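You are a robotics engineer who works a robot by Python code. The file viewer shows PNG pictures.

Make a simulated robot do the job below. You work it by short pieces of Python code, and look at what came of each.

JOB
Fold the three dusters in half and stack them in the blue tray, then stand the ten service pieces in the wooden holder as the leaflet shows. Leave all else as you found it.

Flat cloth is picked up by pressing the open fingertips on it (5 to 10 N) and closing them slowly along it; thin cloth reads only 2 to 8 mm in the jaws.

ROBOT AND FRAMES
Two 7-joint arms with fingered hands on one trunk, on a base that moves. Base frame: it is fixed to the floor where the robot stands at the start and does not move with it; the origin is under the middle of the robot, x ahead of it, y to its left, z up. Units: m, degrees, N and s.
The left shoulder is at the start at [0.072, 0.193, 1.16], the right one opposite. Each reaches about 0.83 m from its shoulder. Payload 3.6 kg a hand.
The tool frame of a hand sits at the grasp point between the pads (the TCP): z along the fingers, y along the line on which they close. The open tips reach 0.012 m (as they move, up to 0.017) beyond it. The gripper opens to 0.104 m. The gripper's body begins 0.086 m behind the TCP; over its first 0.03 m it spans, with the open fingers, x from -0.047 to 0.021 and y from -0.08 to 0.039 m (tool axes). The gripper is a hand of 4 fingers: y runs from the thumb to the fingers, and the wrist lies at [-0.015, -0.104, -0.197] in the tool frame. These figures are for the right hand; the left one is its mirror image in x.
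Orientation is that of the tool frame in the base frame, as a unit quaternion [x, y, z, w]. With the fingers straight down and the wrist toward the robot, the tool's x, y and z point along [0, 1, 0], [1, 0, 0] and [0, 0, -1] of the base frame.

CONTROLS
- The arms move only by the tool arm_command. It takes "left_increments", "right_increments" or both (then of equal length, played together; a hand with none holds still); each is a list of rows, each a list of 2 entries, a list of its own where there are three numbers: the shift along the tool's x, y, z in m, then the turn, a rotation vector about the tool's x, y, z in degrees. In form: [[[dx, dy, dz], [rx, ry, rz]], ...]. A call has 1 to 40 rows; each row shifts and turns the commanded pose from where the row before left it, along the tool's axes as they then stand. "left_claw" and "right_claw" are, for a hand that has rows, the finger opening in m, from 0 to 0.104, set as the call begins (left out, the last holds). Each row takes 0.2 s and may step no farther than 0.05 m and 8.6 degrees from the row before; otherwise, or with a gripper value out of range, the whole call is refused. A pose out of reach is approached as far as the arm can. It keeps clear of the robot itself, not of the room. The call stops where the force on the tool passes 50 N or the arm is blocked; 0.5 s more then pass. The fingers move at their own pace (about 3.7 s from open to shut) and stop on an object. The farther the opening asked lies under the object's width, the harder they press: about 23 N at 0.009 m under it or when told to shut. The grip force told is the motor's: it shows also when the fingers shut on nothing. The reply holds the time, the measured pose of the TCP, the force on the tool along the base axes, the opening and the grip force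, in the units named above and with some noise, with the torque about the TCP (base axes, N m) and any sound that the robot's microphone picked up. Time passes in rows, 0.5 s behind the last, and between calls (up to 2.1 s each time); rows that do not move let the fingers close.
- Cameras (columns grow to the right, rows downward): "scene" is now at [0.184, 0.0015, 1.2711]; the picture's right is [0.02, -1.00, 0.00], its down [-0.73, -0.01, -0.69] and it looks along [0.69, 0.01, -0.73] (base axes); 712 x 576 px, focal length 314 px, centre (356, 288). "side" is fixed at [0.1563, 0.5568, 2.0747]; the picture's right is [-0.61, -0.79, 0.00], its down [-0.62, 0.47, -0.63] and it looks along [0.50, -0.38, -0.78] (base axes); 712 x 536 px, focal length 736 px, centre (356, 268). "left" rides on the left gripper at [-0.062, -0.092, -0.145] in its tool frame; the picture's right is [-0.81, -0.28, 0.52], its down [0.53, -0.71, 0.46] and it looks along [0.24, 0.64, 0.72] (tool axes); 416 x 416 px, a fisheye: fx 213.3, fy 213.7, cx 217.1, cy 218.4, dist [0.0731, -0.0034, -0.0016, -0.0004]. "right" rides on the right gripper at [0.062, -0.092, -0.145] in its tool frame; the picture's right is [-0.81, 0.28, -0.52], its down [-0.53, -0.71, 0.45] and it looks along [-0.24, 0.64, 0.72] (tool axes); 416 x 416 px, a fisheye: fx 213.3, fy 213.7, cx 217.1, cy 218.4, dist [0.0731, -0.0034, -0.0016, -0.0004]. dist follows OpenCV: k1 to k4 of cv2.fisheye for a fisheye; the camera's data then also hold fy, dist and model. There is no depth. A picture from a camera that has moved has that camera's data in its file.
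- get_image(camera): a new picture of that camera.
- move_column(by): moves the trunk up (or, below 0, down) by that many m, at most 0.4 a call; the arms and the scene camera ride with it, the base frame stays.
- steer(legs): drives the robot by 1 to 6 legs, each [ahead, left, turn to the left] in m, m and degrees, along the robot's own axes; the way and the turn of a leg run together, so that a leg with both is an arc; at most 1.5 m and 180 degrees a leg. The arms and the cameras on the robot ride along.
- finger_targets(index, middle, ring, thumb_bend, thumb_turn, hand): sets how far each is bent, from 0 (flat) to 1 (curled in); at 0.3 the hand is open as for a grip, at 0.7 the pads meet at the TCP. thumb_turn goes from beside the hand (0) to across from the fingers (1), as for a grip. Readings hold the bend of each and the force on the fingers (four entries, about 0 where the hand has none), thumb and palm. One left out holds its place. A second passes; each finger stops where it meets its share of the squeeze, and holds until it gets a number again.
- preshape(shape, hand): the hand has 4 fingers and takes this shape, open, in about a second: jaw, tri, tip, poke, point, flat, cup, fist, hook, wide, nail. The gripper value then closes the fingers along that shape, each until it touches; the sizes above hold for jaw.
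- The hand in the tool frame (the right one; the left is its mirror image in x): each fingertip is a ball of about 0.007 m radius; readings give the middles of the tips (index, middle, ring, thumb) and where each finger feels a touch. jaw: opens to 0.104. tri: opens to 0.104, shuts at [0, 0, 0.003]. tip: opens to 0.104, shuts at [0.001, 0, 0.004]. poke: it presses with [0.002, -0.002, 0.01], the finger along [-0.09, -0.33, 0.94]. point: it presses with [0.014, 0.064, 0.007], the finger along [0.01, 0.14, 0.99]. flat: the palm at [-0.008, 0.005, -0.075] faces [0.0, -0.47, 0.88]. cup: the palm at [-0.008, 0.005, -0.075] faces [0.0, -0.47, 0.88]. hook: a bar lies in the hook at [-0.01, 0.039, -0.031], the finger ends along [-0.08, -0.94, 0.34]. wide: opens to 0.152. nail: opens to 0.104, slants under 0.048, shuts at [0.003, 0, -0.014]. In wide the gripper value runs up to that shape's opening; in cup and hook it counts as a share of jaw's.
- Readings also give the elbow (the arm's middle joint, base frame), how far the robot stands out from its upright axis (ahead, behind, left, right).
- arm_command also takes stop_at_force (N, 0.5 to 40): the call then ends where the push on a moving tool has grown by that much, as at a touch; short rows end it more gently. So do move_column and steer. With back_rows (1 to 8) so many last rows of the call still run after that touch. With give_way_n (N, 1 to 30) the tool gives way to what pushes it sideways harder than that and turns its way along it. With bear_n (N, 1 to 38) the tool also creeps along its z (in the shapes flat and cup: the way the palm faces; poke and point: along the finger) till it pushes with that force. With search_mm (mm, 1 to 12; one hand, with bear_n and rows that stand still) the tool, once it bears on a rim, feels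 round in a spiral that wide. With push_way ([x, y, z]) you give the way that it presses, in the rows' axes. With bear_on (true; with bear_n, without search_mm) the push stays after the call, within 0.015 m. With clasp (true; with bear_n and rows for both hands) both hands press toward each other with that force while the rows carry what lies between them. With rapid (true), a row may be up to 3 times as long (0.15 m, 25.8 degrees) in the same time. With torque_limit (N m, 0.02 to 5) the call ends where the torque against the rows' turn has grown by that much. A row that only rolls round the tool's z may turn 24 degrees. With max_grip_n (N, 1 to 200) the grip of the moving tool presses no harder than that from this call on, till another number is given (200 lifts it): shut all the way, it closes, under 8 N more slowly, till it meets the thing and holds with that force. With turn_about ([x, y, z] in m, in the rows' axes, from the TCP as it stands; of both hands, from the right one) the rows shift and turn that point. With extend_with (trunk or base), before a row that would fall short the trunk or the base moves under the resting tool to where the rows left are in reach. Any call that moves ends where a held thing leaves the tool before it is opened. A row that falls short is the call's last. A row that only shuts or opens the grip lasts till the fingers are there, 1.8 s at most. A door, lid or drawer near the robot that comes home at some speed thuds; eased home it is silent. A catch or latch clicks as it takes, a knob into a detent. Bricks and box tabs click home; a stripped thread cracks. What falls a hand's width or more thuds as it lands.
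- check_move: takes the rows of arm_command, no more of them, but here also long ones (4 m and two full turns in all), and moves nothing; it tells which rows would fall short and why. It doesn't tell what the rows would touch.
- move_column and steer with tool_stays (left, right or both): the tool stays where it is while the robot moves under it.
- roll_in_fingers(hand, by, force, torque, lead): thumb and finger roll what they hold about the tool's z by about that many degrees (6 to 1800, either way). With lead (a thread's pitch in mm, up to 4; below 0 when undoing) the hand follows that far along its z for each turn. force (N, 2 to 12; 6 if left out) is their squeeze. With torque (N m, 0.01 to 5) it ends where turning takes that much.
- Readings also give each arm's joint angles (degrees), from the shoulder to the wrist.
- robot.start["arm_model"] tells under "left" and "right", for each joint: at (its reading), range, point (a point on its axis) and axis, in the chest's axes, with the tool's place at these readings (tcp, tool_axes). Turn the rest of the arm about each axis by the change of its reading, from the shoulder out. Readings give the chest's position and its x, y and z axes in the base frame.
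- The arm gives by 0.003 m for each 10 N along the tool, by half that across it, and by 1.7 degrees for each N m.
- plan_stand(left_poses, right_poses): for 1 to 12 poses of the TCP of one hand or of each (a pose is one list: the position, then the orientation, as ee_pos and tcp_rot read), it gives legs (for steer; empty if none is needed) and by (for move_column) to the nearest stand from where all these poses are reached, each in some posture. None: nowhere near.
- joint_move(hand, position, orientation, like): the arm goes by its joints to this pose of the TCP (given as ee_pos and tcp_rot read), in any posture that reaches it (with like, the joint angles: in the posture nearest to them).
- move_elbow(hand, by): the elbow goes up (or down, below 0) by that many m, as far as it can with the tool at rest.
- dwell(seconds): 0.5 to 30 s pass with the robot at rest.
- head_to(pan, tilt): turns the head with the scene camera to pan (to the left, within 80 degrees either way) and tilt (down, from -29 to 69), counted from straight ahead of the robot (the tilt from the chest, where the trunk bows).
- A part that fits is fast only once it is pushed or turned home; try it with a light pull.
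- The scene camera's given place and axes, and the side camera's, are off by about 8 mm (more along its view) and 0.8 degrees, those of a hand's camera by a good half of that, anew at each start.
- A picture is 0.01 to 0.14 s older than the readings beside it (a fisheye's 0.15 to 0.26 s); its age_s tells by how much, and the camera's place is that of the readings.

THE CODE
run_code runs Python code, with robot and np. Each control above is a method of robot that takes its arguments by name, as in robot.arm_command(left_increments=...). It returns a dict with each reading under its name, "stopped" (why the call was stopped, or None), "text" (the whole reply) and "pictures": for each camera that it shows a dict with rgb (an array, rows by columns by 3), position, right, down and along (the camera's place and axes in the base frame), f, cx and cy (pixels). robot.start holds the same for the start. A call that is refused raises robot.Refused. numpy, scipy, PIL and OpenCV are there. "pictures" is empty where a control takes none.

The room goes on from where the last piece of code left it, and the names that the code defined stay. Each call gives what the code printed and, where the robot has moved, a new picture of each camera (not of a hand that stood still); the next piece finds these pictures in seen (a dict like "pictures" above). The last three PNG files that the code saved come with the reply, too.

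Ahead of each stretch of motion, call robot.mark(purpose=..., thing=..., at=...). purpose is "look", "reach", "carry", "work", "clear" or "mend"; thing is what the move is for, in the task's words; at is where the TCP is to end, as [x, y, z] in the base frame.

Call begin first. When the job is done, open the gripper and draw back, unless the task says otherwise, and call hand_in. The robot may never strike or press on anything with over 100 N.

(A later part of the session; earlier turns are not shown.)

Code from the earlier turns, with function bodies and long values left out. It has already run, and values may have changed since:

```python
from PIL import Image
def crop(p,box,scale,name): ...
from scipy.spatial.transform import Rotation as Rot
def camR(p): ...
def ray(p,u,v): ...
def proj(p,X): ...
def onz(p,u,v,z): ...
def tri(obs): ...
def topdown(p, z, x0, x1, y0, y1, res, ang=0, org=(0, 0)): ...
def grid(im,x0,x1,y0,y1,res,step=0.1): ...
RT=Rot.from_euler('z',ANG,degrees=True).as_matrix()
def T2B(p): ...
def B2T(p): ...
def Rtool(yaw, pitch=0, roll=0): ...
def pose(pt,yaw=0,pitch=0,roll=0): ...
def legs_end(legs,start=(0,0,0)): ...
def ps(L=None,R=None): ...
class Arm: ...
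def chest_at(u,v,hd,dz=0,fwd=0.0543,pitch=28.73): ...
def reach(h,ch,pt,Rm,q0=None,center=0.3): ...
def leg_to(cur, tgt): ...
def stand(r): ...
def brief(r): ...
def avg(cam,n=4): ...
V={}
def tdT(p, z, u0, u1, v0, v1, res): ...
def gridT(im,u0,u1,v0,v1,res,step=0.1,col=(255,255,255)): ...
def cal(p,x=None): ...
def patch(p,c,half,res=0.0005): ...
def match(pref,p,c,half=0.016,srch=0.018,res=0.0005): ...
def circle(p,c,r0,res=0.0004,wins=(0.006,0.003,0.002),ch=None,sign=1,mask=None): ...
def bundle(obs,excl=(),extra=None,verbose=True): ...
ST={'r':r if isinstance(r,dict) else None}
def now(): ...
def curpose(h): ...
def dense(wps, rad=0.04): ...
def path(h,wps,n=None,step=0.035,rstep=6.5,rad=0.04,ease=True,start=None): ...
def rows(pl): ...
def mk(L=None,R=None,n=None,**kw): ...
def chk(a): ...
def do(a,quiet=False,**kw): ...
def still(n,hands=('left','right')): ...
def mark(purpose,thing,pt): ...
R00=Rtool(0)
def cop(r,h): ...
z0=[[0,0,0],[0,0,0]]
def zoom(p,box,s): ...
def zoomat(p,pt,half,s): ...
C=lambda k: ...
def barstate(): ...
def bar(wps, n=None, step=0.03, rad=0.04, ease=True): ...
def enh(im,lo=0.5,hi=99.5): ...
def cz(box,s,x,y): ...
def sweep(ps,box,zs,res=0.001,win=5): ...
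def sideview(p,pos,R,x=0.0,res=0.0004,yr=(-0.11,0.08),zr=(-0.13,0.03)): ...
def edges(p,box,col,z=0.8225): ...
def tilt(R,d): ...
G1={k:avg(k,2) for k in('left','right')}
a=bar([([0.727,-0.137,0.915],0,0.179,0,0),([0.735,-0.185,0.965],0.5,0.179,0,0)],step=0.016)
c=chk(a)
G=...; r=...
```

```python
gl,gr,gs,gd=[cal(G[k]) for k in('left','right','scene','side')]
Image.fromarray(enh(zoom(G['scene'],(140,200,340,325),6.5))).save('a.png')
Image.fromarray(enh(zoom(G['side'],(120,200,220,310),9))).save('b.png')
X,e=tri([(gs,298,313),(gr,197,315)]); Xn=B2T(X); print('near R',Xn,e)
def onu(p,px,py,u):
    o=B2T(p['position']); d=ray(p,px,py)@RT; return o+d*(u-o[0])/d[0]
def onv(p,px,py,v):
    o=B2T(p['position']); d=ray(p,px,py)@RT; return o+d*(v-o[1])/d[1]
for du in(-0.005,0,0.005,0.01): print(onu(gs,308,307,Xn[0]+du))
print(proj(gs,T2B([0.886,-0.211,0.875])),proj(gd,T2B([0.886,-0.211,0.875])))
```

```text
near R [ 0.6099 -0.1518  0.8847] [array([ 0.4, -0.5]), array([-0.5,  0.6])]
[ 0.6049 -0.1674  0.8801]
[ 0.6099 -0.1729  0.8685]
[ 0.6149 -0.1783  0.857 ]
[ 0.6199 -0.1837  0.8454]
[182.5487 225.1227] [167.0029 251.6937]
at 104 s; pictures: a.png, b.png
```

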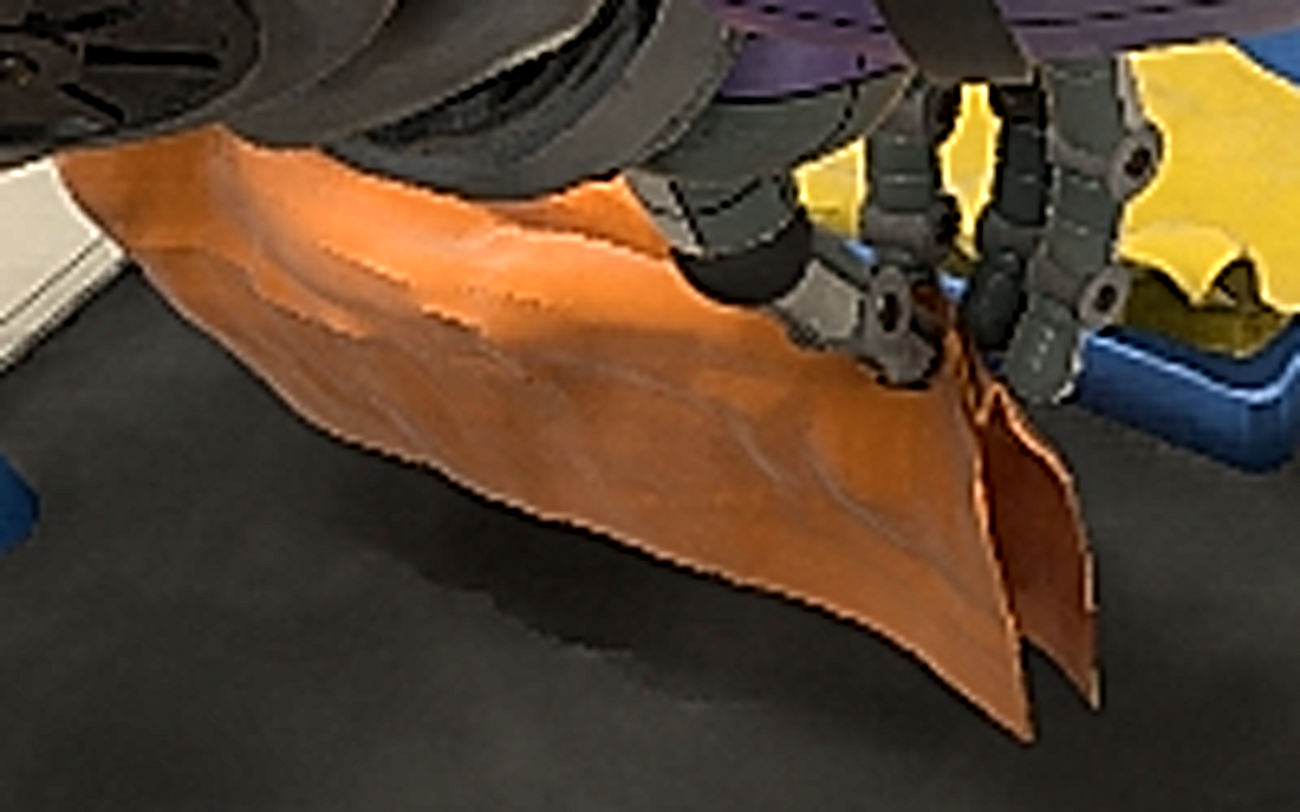

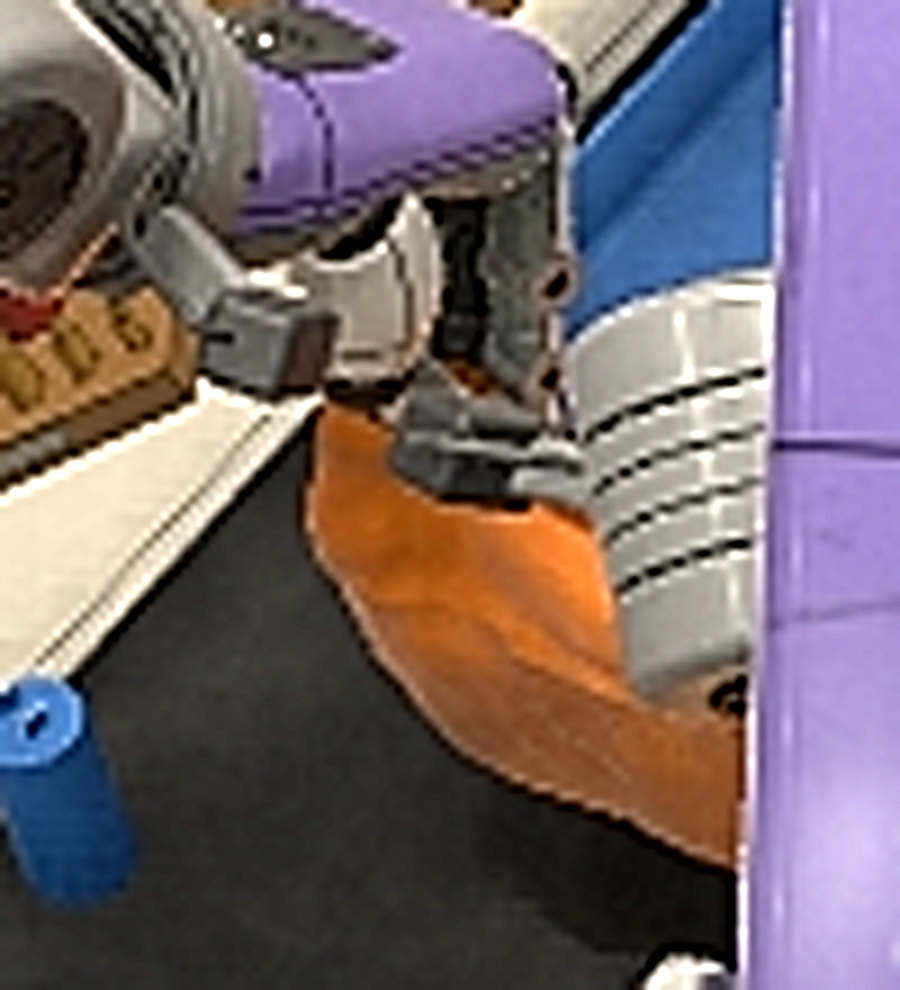

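```python
mark('carry','orange duster',[0.864,-0.425,0.95])
a=bar([([0.735,-0.20,1.0],0.5,0.179,0,2),([0.765,-0.34,1.0],1.2,0.179,0,16),([0.775,-0.425,0.985],1.2,0.179,0.004,27),([0.775,-0.427,0.95],1.2,0.179,0.012,29)],step=0.025,rad=0.03)
c=chk(a)
if 'every row is in reach' in c['text']:
    r=do(a)
    G={k:avg(k,4) for k in('left','right','scene')}
    Image.fromarray(np.hstack([enh(zoom(G['left'],(150,80,416,400),2.5)),enh(zoom(G['right'],(0,80,266,400),2.5))])).save('a.png')
```

```text
check: every row is in reach
left fingertips at the last pose, as now bent (base frame): [[1.254, 0.057, 0.953], [1.27, 0.07, 0.952], [1.283, 0.077, 0.954], [1.254, 0.071, 0.948]]
right fingertips at the last pose, as now bent (base frame): [[1.106, -0.014, 0.943], [1.09, -0.023, 0.944], [1.072, -0.024, 0.943], [1.094, -0.007, 0.94]]
left T [ 0.8643 -0.4253  0.9557] F [-0.7, 0.2, -0.4] w 0.0 gf 22.9 q [100  41 -71  69  73 -24   2] elb [0.84 0.05 1.08]
right T [ 0.6852 -0.4293  0.9434] F [0.0, 0.4, -0.2] w 0.0025 gf 22.1 q [ 121   -1 -112   72   34  -87  111] elb [ 0.39 -0.25  1.16]
stand (np.float64(0.3681), np.float64(0.1636), np.float64(26.07)) chest [0.6083, 0.3738, 1.1694] t 107.1 stopped None
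>> left joints allow a turn about the tool's z of: [0.0, 0.0]
>> right joints allow a turn about the tool's z of: [40.0, -80.0]
at 108 s; pictures: scene, right, left, side, a.png
```

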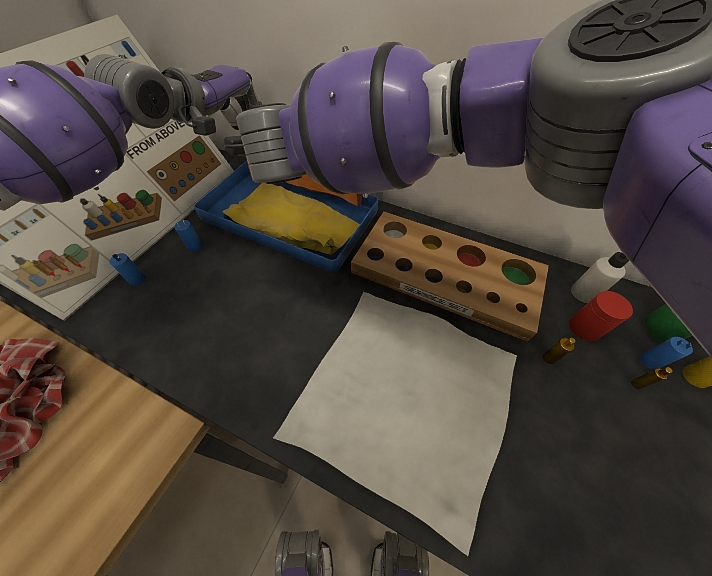

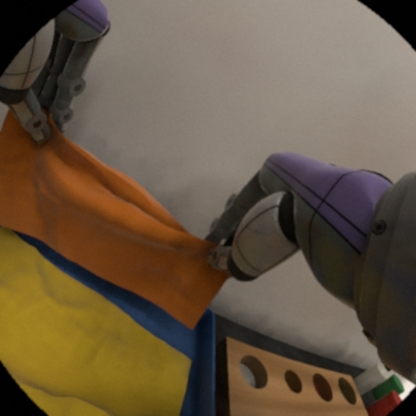

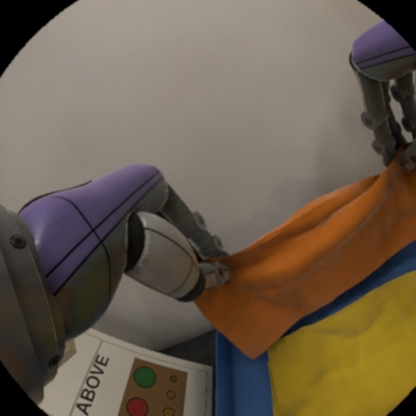

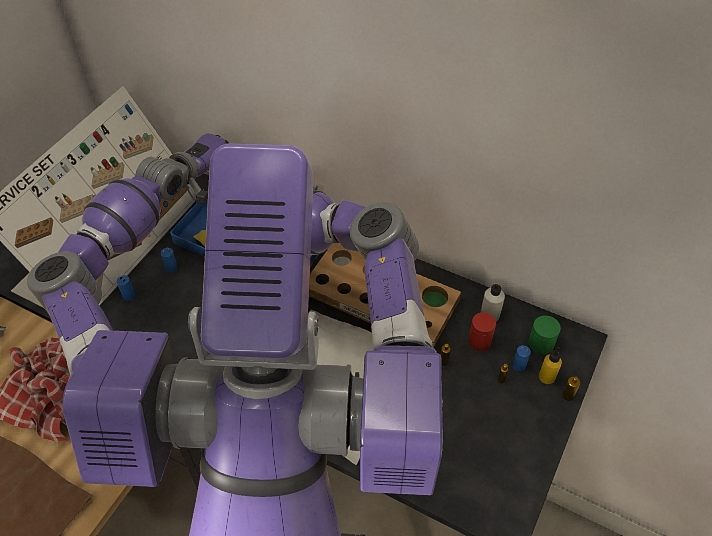

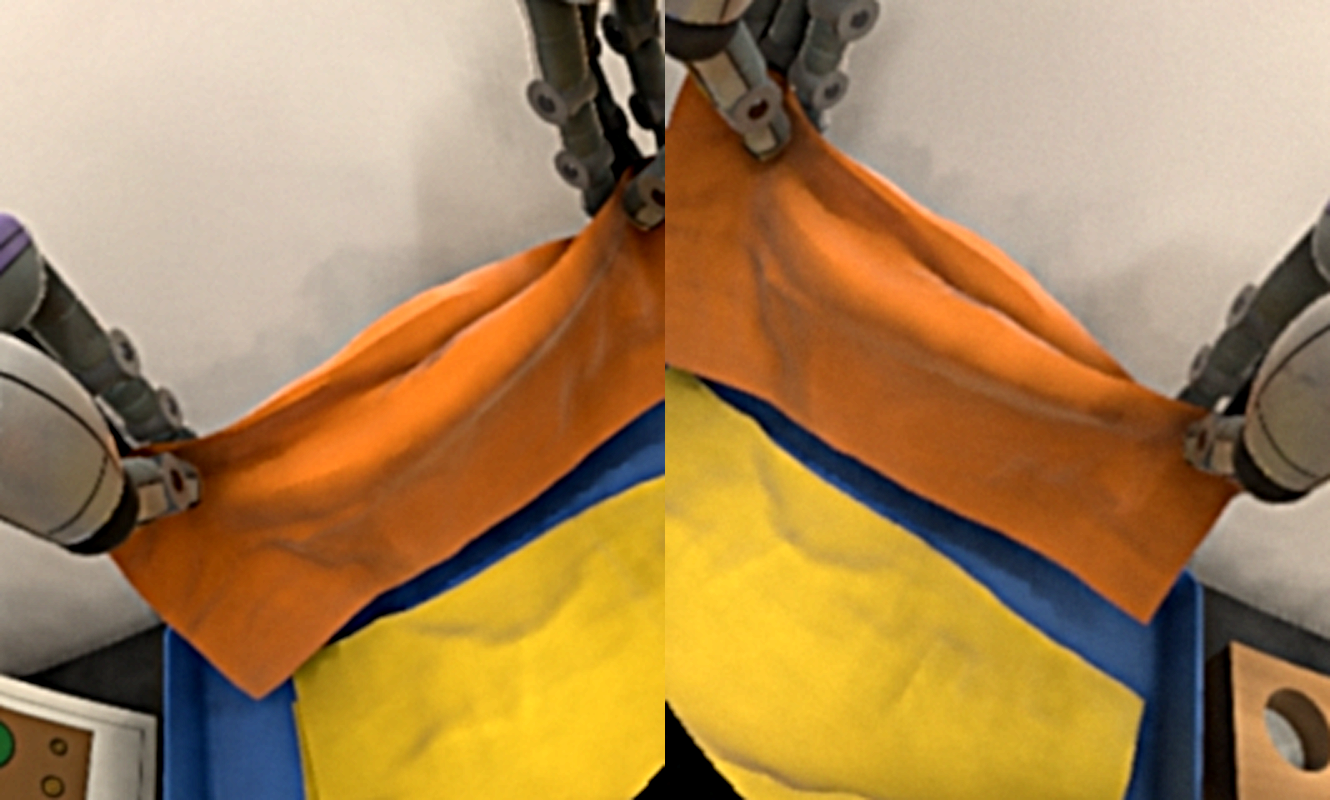

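```python
gl,gr,gs=[cal(G[k]) for k in('left','right','scene')]
X,e=tri([(gs,358,207),(gr,192.5,329)]); print(B2T(X),e)
for z in(0.83,0.84,0.85,0.86):
    X=B2T(onz(gl,254,359,z)); print(X,np.linalg.norm(X-curpose('left')[0]))
Image.fromarray(enh(zoom(G['scene'],(200,150,400,275),6.5))).save('a.png')
```

```text
[ 0.6519 -0.4177  0.8519] [array([ 0.4, -0.9]), array([-0.9,  1.4])]
[ 0.9006 -0.4062  0.83  ] 0.13221324743059454
[ 0.8955 -0.4002  0.84  ] 0.122444341332294
[ 0.8905 -0.3942  0.85  ] 0.11325384313752875
[ 0.8855 -0.3883  0.86  ] 0.10479404362608384
at 108 s; pictures: a.png
```

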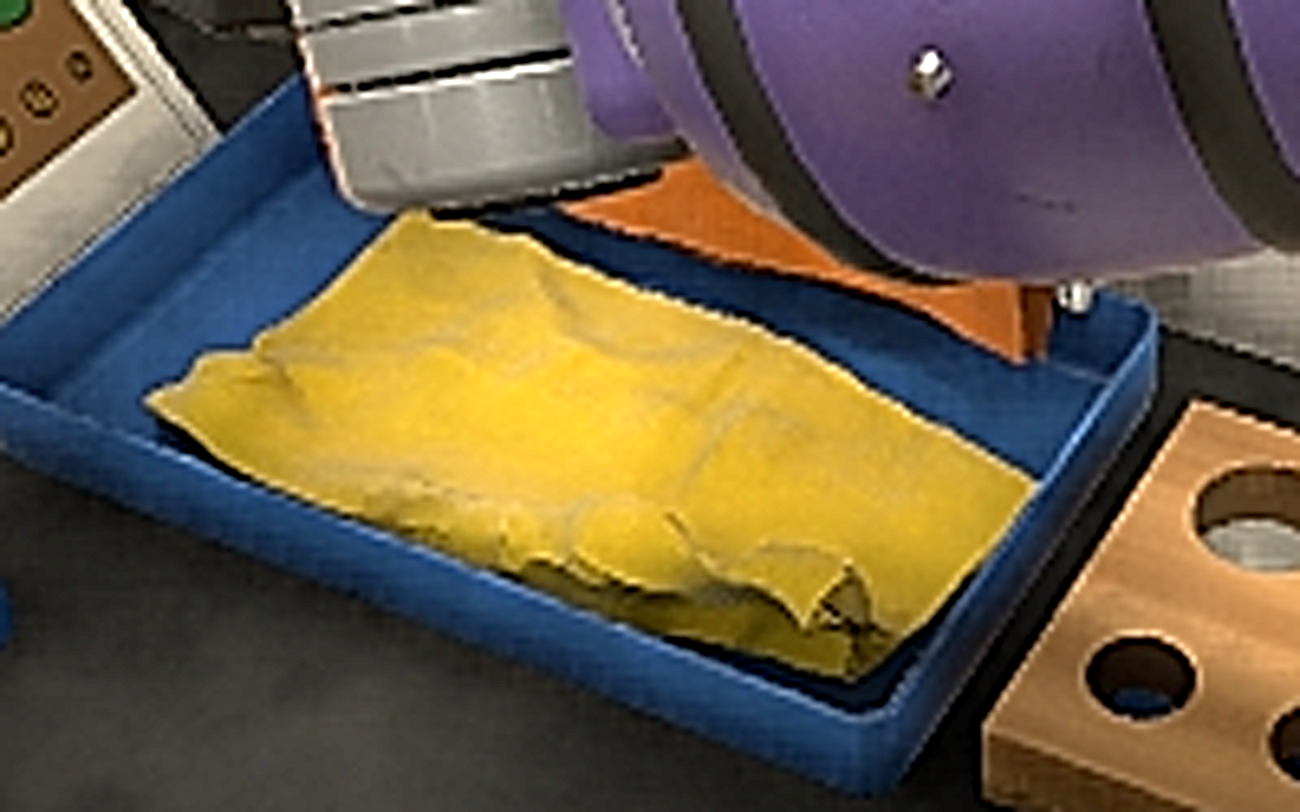

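```python
mark('carry','orange duster',[0.864,-0.318,0.853])
a=bar([([0.775,-0.431,0.932],0.3,0.179,0.018,29),([0.775,-0.415,0.919],0.3,0.179,0.018,29),([0.775,-0.372,0.903],0.8,0.179,0.012,28),([0.775,-0.333,0.877],1.2,0.179,0.003,26),([0.775,-0.319,0.856],1.2,0.179,-0.006,24)],step=0.012,rad=0.02)
c=chk(a)
if 'every row is in reach' in c['text']:
    r=do(a)
    G={k:avg(k,3) for k in('left','right','scene')}
    Image.fromarray(np.hstack([enh(zoom(G['left'],(150,80,416,360),2.5)),enh(zoom(G['right'],(0,80,266,360),2.5))])).save('a.png')
    a=(0.60,0.95,-0.46,-0.26,0.0007)
    Image.fromarray(np.hstack([gridT(enh(tdT(cal(G[k]),0.835,*a)),*a,0.025) for k in('left','right')])).save('b.png')
```

```text
check: every row is in reach
left fingertips at the last pose, as now bent (base frame): [[1.212, 0.156, 0.85], [1.226, 0.17, 0.849], [1.24, 0.176, 0.851], [1.21, 0.171, 0.847]]
right fingertips at the last pose, as now bent (base frame): [[1.063, 0.085, 0.858], [1.047, 0.076, 0.859], [1.029, 0.075, 0.859], [1.05, 0.092, 0.856]]
left T [ 0.865  -0.3169  0.8526] F [-0.4, 0.1, 0.0] w 0.0 gf 23.1 q [ 85  56 -72  86  61 -17  13] elb [0.86 0.14 1.06]
right T [ 0.6859 -0.3206  0.859 ] F [-0.1, 0.3, -0.1] w 0.0025 gf 23.4 q [  96   -3  -94   80    9 -104  105] elb [ 0.39 -0.22  1.04]
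stand (np.float64(0.3681), np.float64(0.1636), np.float64(26.07)) chest [0.6083, 0.374, 1.1696] t 111.6 stopped None
>> left joints allow a turn about the tool's z of: [0.0, -60.0]
>> right joints allow a turn about the tool's z of: [50.0, -110.0]
at 112 s; pictures: scene, right, left, side, a.png, b.png
```

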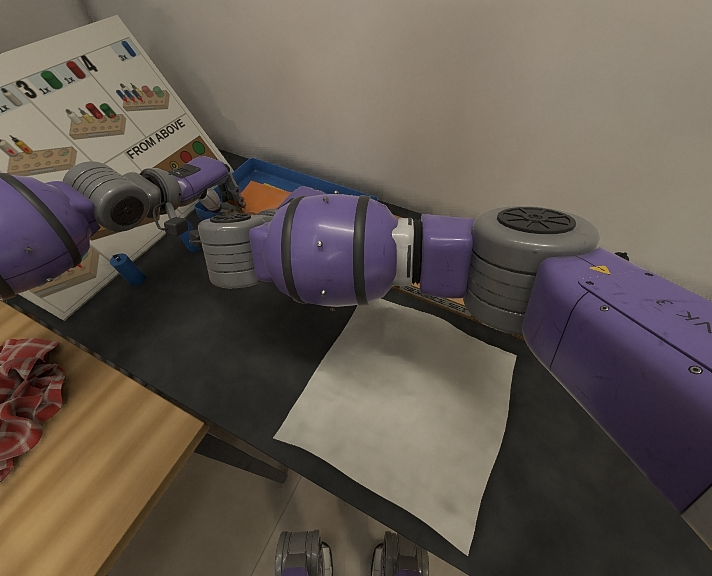

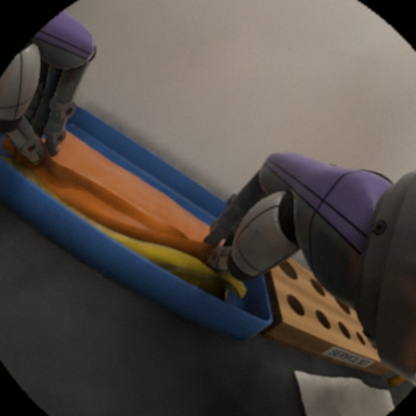

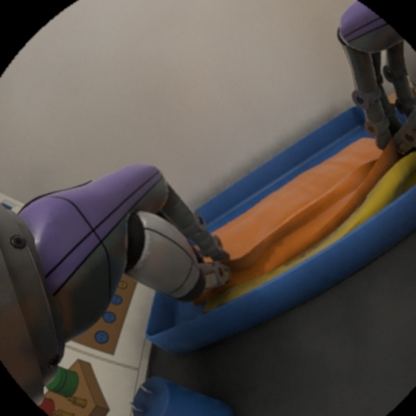

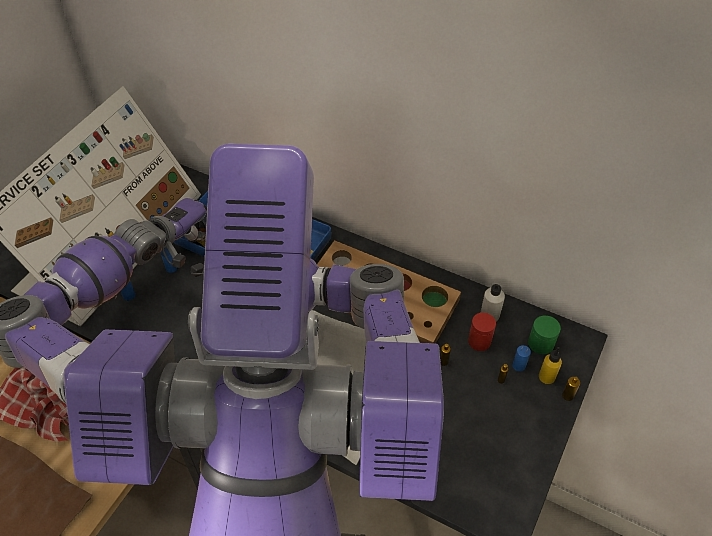

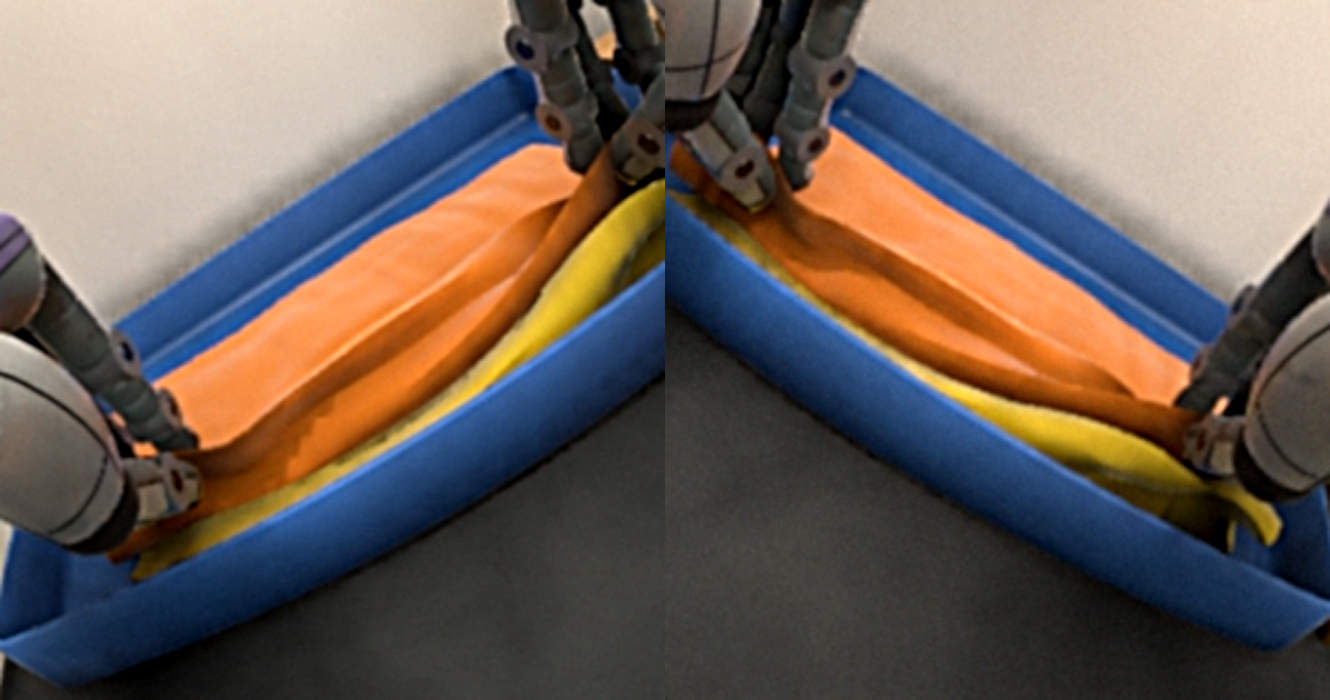

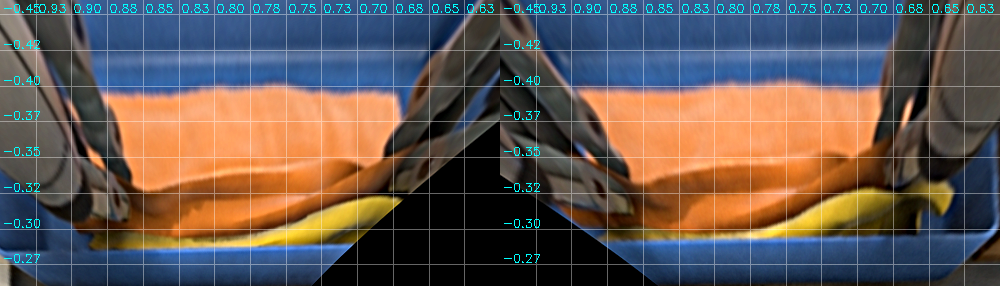

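```python
mark('clear','orange duster',[0.85,-0.27,0.95])
c0,y0,s0,dz0=barstate()
a=bar([(c0+[0,0,0.008],1.2,0.179,-0.004,24)],n=4,ease=False)
r=do(a,left_claw=0.022,right_claw=0.022,quiet=True); print(r['stopped'],r['left_wrist_force'],r['right_wrist_force'])
a=bar([([0.775,-0.305,0.89],1.2,0.179,0,21),([0.765,-0.28,0.955],3,0.182,0,8)],step=0.02)
r=do(a)
G={k:avg(k,4) for k in('left','right','scene')}
Image.fromarray(np.hstack([enh(zoom(G['left'],(190,110,416,350),3)),enh(zoom(G['right'],(0,110,226,350),3))])).save('a.png')
a=(0.60,0.95,-0.46,-0.26,0.0007)
Image.fromarray(np.hstack([gridT(enh(tdT(cal(G[k]),0.835,*a)),*a,0.025) for k in('left','right')])).save('b.png')
for st in [(0.30,0.31,26),(0.34,0.32,14),(0.36,0.33,8)]:
    print('stand',st); ch=chest_at(*st)
    for h,u in (('left',0.528),('right',0.348)):
      q=r[h+'_joint angles']
      for z in (0.95,0.832):
        q,e,ea,el=reach(h,ch,[u,-0.137,z],R00,q0=q,center=0.05)
        print('  ',h,u,z,np.round(q),round(e,4),round(ea,1),el.round(2))
```

```text
None [-0.1, 0.2, -0.2] [-0.5, 0.1, -0.2]
left T [ 0.8551 -0.275   0.9553] F [0.1, 0.1, -0.1] w 0.0236 gf 0.1 q [101  60 -70  97  71 -51  15] elb [0.88 0.14 1.11]
right T [ 0.6742 -0.285   0.9552] F [-0.4, 0.1, -0.1] w 0.0225 gf 0.1 q [ 105    1  -79   92   31 -112   98] elb [ 0.38 -0.25  1.09]
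stand (np.float64(0.3681), np.float64(0.1636), np.float64(26.07)) chest [0.6085, 0.3737, 1.1681] t 115.0 stopped None
>> left joints allow a turn about the tool's z of: [100.0, -70.0]
>> right joints allow a turn about the tool's z of: [60.0, -180.0]
stand (0.3, 0.31, 26)
   left 0.528 0.95 [106.  34. -77. 117.  52. -78.  56.] 0.0 0.0 [0.76 0.16 1.1 ]
   left 0.528 0.832 [ 93.  34. -84. 111.  37. -67.  57.] 0.0 0.0 [0.75 0.17 1.04]
   right 0.348 0.95 [ 121.   49.  -96.  140.   55. -103.  114.] 0.0 0.0 [ 0.06 -0.14  1.17]
   right 0.348 0.832 [ 105.   47. -105.  133.   33.  -96.  118.] 0.0 0.0 [ 0.07 -0.13  1.1 ]
stand (0.34, 0.32, 14)
   left 0.528 0.95 [105.  44. -77. 125.  50. -83.  65.] 0.0 0.0 [0.79 0.11 1.11]
   left 0.528 0.832 [ 92.  43. -85. 119.  33. -72.  68.] 0.0 0.0 [0.78 0.13 1.05]
   right 0.348 0.95 [ 114.   42.  -88.  134.   51. -101.  102.] 0.0 0.0 [ 0.05 -0.08  1.14]
   right 0.348 0.832 [101.  41. -99. 128.  31. -92. 106.] 0.0 0.0 [ 0.05 -0.07  1.08]
stand (0.36, 0.33, 8)
   left 0.528 0.95 [105.  48. -77. 127.  49. -85.  69.] 0.0 0.0 [0.8  0.09 1.11]
   left 0.528 0.832 [ 91.  47. -85. 121.  31. -74.  72.] 0.0 0.0 [0.8  0.11 1.06]
   right 0.348 0.95 [110.  39. -84. 130.  48. -99.  94.] 0.0 0.0 [ 0.04 -0.05  1.12]
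   right 0.348 0.832 [ 99.  38. -95. 124.  30. -89.  98.] 0.0 0.0 [ 0.05 -0.04  1.07]
at 115 s; pictures: scene, right, left, side, a.png, b.png
```

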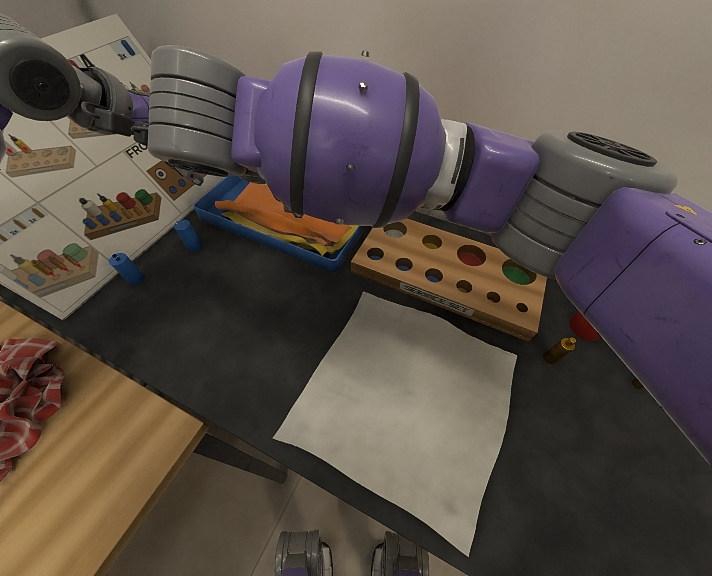

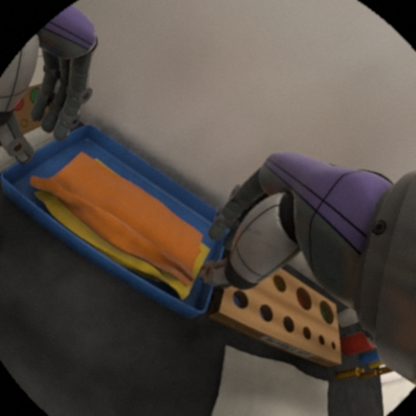

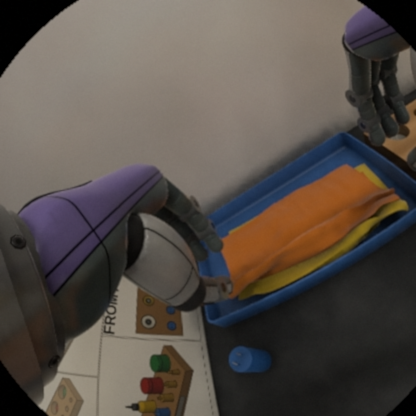

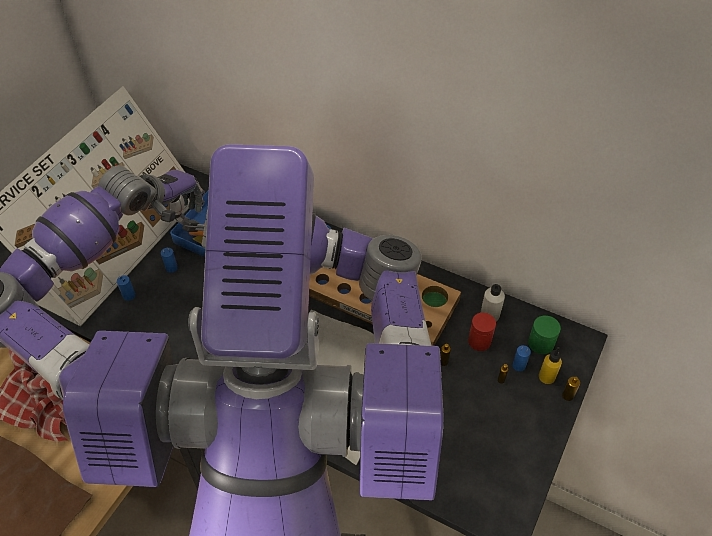

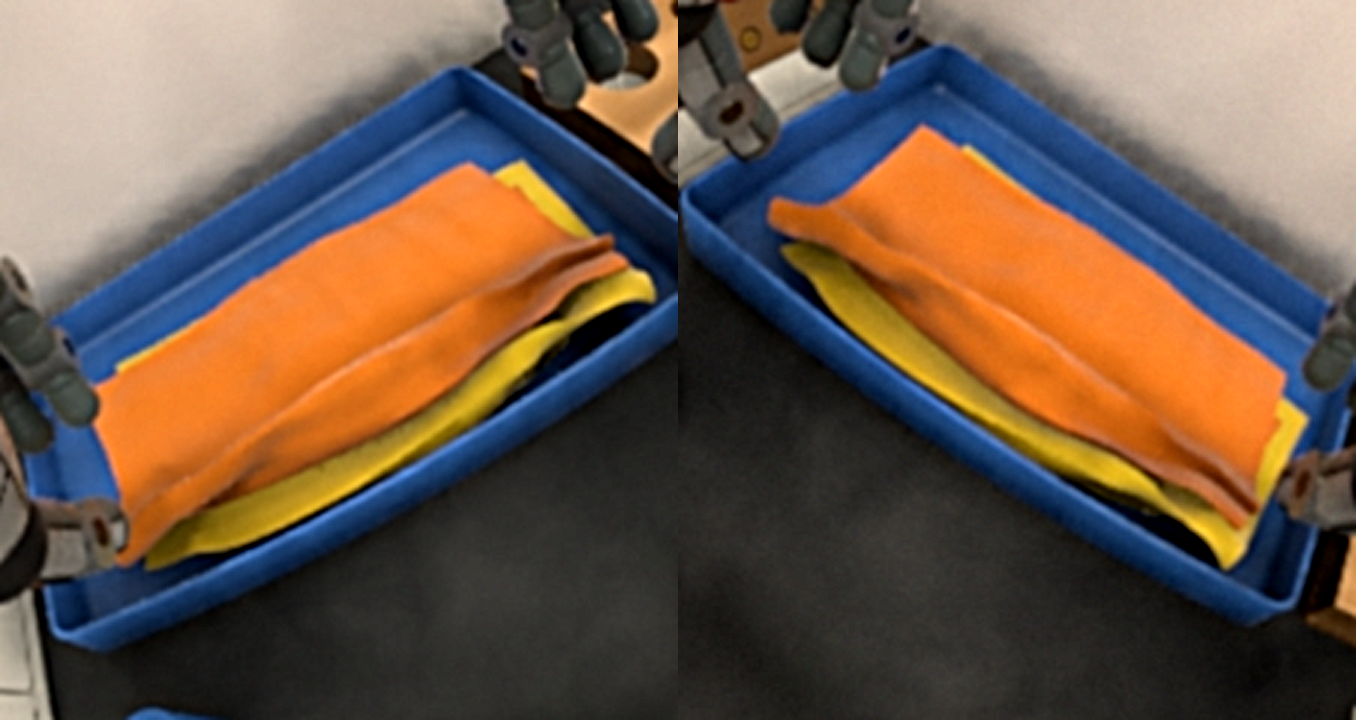

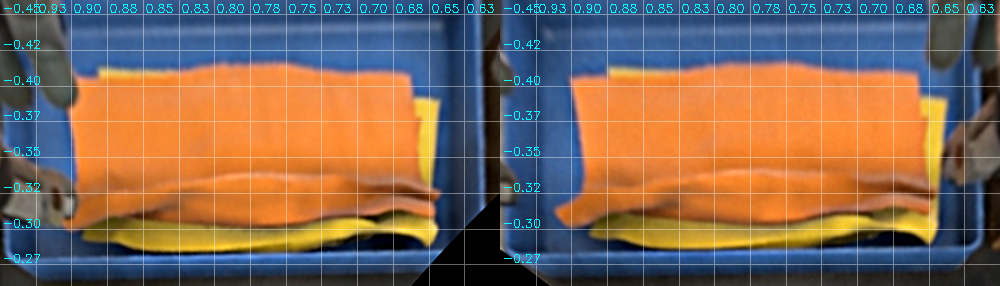

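```python
mark('reach','white duster',[0.528,-0.137,0.832])
lg,_=leg_to(stand(now()),(0.34,0.325,13)); print(lg)
r=robot.steer(legs=[lg]); ST['r']=r; brief(r)
for k in('scene','left','right','side'): V['s5_'+k]=avg(k)
gs=C('s3_scene')
m=edges(gs,(0.29,0.59,-0.285,0.01),lambda im:(im[...,0]>95)&(im[...,2]>0.7*im[...,0]))
for u in (0.555,0.53,0.48,0.44,0.40,0.35,0.325):
    i=np.where(m[:,int(round((0.59-u)/0.001))])[0]; print(u,round(-0.285+i[0]*0.001,3),round(-0.285+i[-1]*0.001,3),'mid',round(-0.285+(i[0]+i[-1])*0.0005,4))
for v in(-0.2,-0.135,-0.06):
    j=np.where(m[int((v+0.285)/0.001)])[0]; print(v,0.59-j[0]*0.001,0.59-j[-1]*0.001)
```

```text
[-0.162, 0.028, -13.1]
left T [ 0.7137 -0.2138  0.9546] F [-0.2, 0.2, -0.1] w 0.0236 gf 0.1 q [101  60 -70  97  71 -51  15] elb [0.83 0.19 1.11]
right T [ 0.5352 -0.1823  0.9548] F [-0.2, 0.1, 0.0] w 0.0225 gf 0.0 q [ 105    1  -79   92   30 -112   98] elb [ 0.26 -0.08  1.09]
stand (np.float64(0.3371), np.float64(0.3264), np.float64(12.87)) chest [0.5096, 0.5017, 1.1681] t 116.9 stopped None
0.555 -0.263 -0.013 mid -0.138
0.53 -0.263 -0.017 mid -0.14
0.48 -0.27 -0.018 mid -0.144
0.44 -0.273 -0.017 mid -0.145
0.4 -0.266 -0.018 mid -0.142
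0.35 -0.262 -0.015 mid -0.1385
0.325 -0.262 -0.011 mid -0.1365
-0.2 0.5589999999999999 0.31099999999999994
-0.135 0.563 0.30799999999999994
-0.06 0.565 0.31699999999999995
at 117 s; pictures: scene, right, left, side
```

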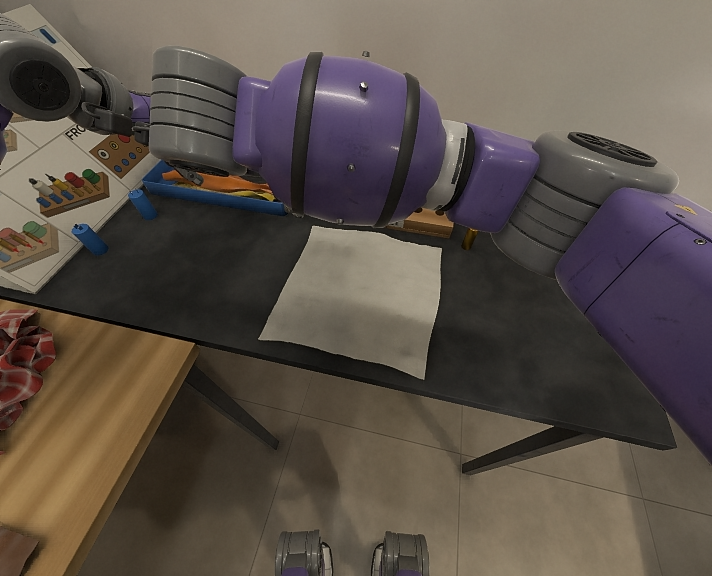

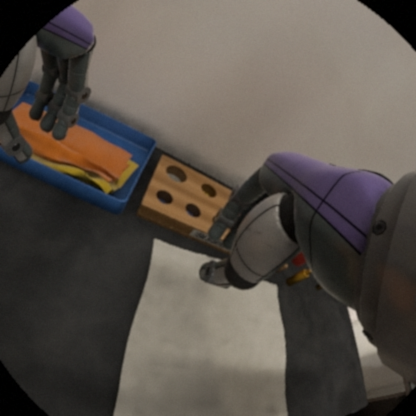

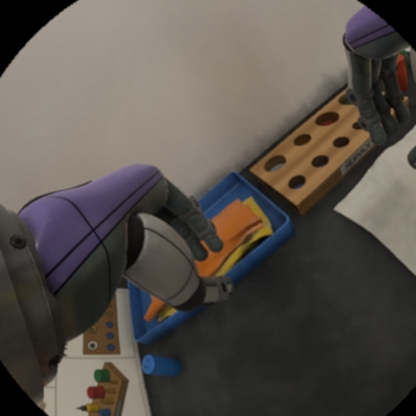

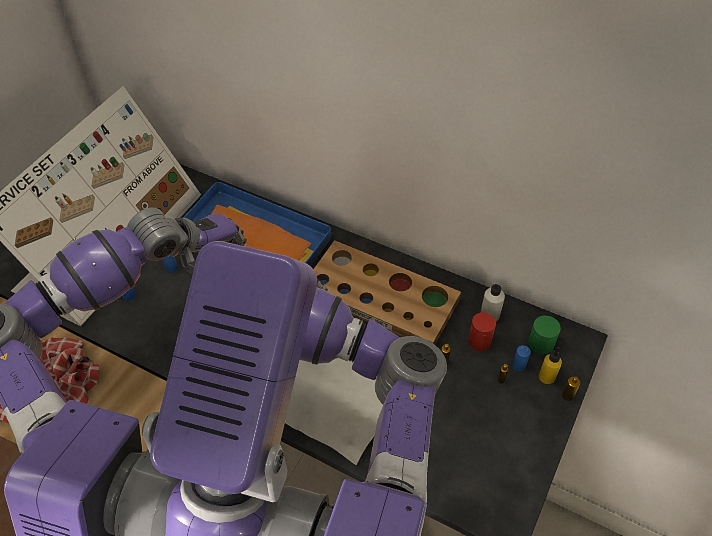

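```python
a=mk(L=[([0.535,-0.142,0.90],R00),([0.527,-0.138,0.845],tilt(R00,-0.6))],R=[([0.355,-0.142,0.90],R00),([0.347,-0.138,0.845],tilt(R00,-0.25))],n=12)
c=chk(a)
if 'every row is in reach' in c['text']:
    r=do(a,left_claw=0.078,right_claw=0.078)
    if r['stopped'] is None:
        mark('work','white duster',[0.527,-0.138,0.832])
        a=mk(L=[([0.527,-0.138,0.836],tilt(R00,-0.6))],R=[([0.347,-0.138,0.836],tilt(R00,-0.25))],n=2)
        for k in a: a[k]+=[z0]*5
        r=do(a,bear_n=5)
        for h in('left','right'): print(cop(r,h), Rot.from_matrix(R00.T@curpose(h)[1]).as_rotvec(degrees=True),r[h+'_fingertips'])
        for k in('scene','left','right','side'): V['s6_'+k]=avg(k)
        Image.fromarray(enh(zoom(V['s6_side'],(180,170,340,295),7))).save('a.png')
```

```text
check: every row is in reach
left fingertips at the last pose, as now bent (base frame): [[0.837, 0.175, 0.841], [0.852, 0.181, 0.841], [0.868, 0.187, 0.845], [0.828, 0.211, 0.842]]
right fingertips at the last pose, as now bent (base frame): [[0.683, 0.108, 0.841], [0.667, 0.101, 0.841], [0.652, 0.093, 0.845], [0.663, 0.139, 0.842]]
left T [ 0.5268 -0.1375  0.8455] F [-0.1, 0.2, -0.2] w 0.0766 gf 0.1 q [ 91  44 -80 120  34 -74  66] elb [0.78 0.13 1.05]
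right T [ 0.3467 -0.1369  0.845 ] F [-0.5, 0.2, -0.1] w 0.0786 gf 0.1 q [104  40 -98 127  34 -92 104] elb [ 0.05 -0.07  1.09]
stand (np.float64(0.3371), np.float64(0.3268), np.float64(12.86)) chest [0.5092, 0.5022, 1.168] t 119.8 stopped None
>> left joints allow a turn about the tool's z of: [220.0, -110.0]
>> right joints allow a turn about the tool's z of: [70.0, -70.0]
left T [ 0.5263 -0.1383  0.8326] F [-0.1, 0.4, 5.8] w 0.0805 gf 5.3 q [ 89  43 -80 119  32 -73  66] elb [0.78 0.13 1.04]
right T [ 0.3474 -0.1384  0.8323] F [-1.5, 1.5, 4.8] w 0.0764 gf 0.0 q [102  40 -99 126  31 -91 104] elb [ 0.05 -0.06  1.08]
stand (np.float64(0.3371), np.float64(0.3268), np.float64(12.86)) chest [0.5088, 0.5029, 1.1681] t 121.7 stopped None
>> left_mean force: [0.17, 0.62, 5.32]
>> right_mean force: [-1.02, 0.46, 5.07]
>> left joints allow a turn about the tool's z of: [220.0, -110.0]
>> right joints allow a turn about the tool's z of: [80.0, -70.0]
(array([ 0.07, -0.31, -5.81]), array([ 0.186,  0.049, -0.039]), 'cop y', np.float64(-0.0321), 'cop x', np.float64(0.0084)) [-0.9441  0.0377 -0.0413] [[-0.0062, 0.045, 0.0042], [0.0103, 0.0476, 0.0023], [0.0286, 0.0473, 0.0014], [0.0008, -0.0464, 0.0036]]
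(array([-0.75, -1.91, -4.83]), array([-0.131, -0.024, -0.031]), 'cop y', np.float64(0.0271), 'cop x', np.float64(-0.0049)) [-0.7666  0.3088  0.0709] [[0.0054, 0.0463, 0.0041], [-0.0112, 0.0461, 0.0031], [-0.0277, 0.046, 0.001], [0.0003, -0.0472, 0.003]]
at 122 s; pictures: scene, right, left, side, a.png
```

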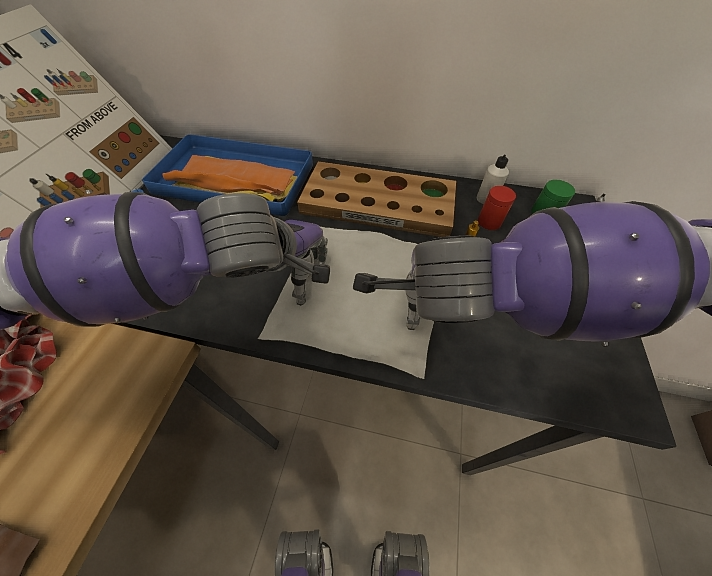

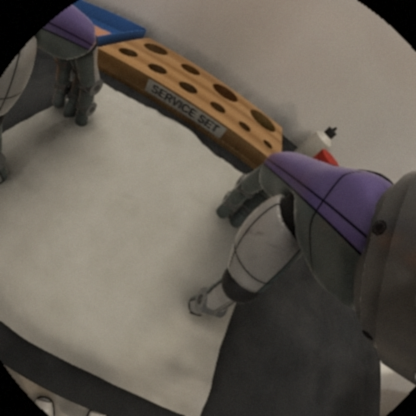

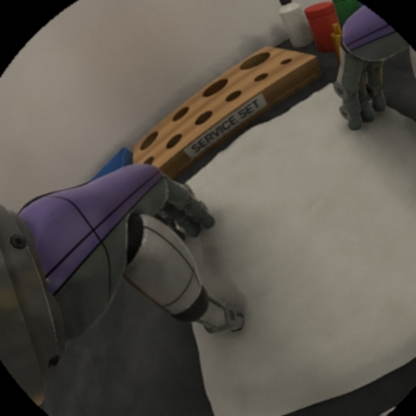

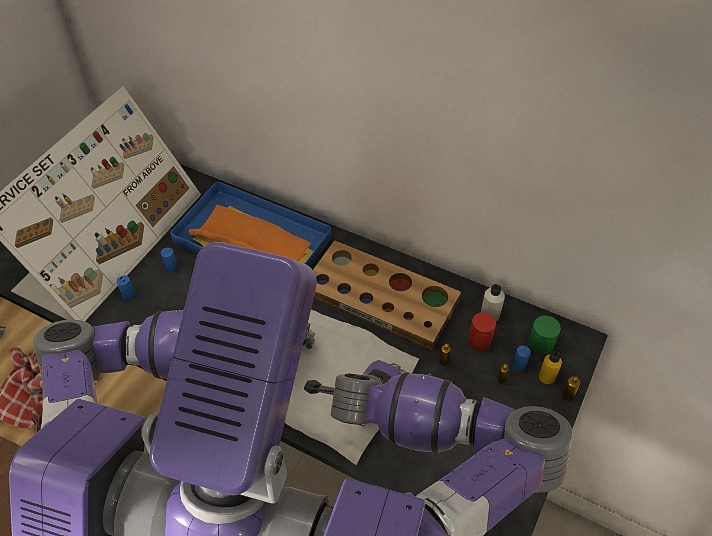

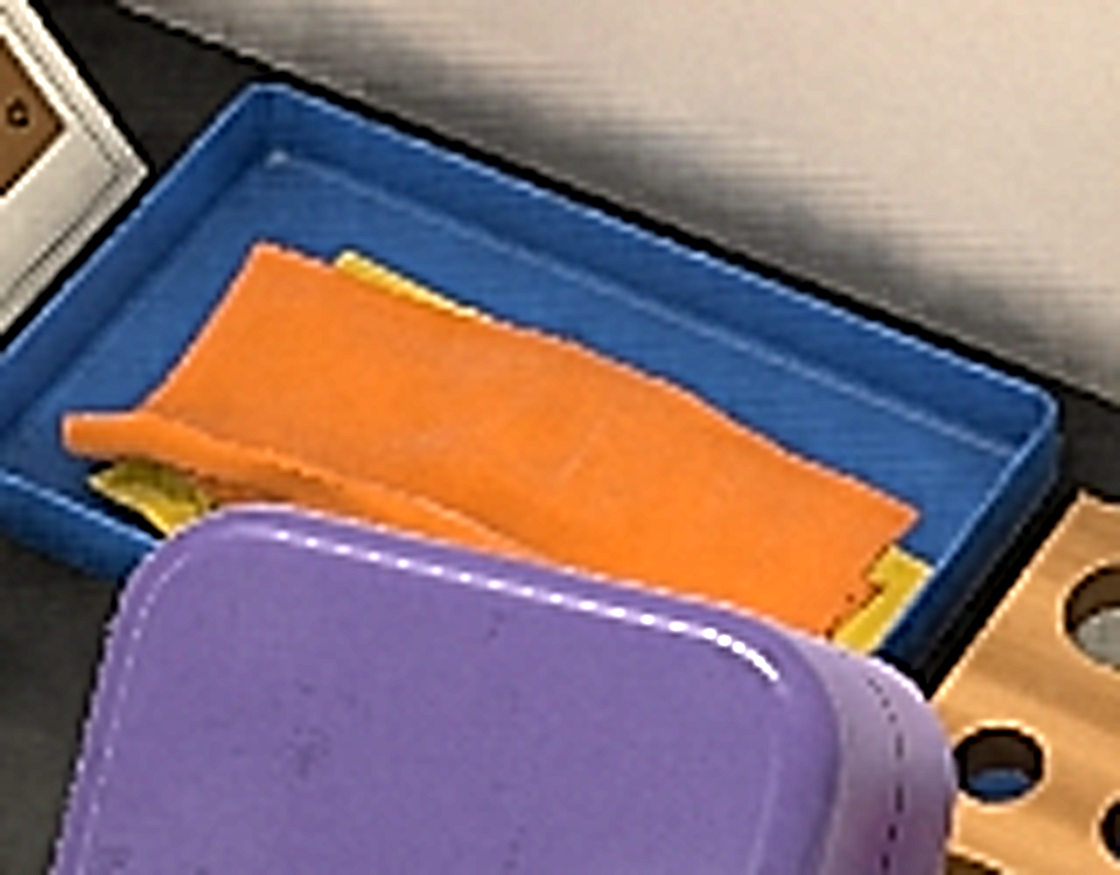

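```python
r=do({'left_increments':[[[0,0,0],[0.28,0,0]],z0],'right_increments':[[[0,0,0],[-0.22,0,0]],z0]},bear_n=5,left_claw=0.07,right_claw=0.068,quiet=True)
for w in (0.06,0.05):
    print(r['stopped'],[(r[h+'_grip_width'],r[h+'_gripper_force'],cop(r,h)[3],r[h+'_wrist_force'][2]) for h in('left','right')])
    if min(r['left_grip_width'],r['right_grip_width'])<w: continue
    r=do(still(2),bear_n=5,left_claw=w,right_claw=w,quiet=True)
print(r['stopped'],[(r[h+'_grip_width'],r[h+'_gripper_force'],cop(r,h)[3],r[h+'_wrist_force'][2]) for h in('left','right')])
G1={k:avg(k,2) for k in('left','right','scene')}
a=(0.28,0.60,-0.29,0.03,0.0007)
Image.fromarray(np.hstack([gridT(enh(tdT(cal(G1[k]),0.822,*a)),*a,0.05) for k in('left','right','scene')])).save('b.png')
```

```text
None [(0.0355, 4.6, np.float64(0.044), 2.2), (0.0428, 5.0, np.float64(0.0623), 2.8)]
None [(0.0355, 4.6, np.float64(0.044), 2.2), (0.0428, 5.0, np.float64(0.0623), 2.8)]
None [(0.0355, 4.6, np.float64(0.044), 2.2), (0.0428, 5.0, np.float64(0.0623), 2.8)]
at 123 s; pictures: scene, right, left, side, b.png
```

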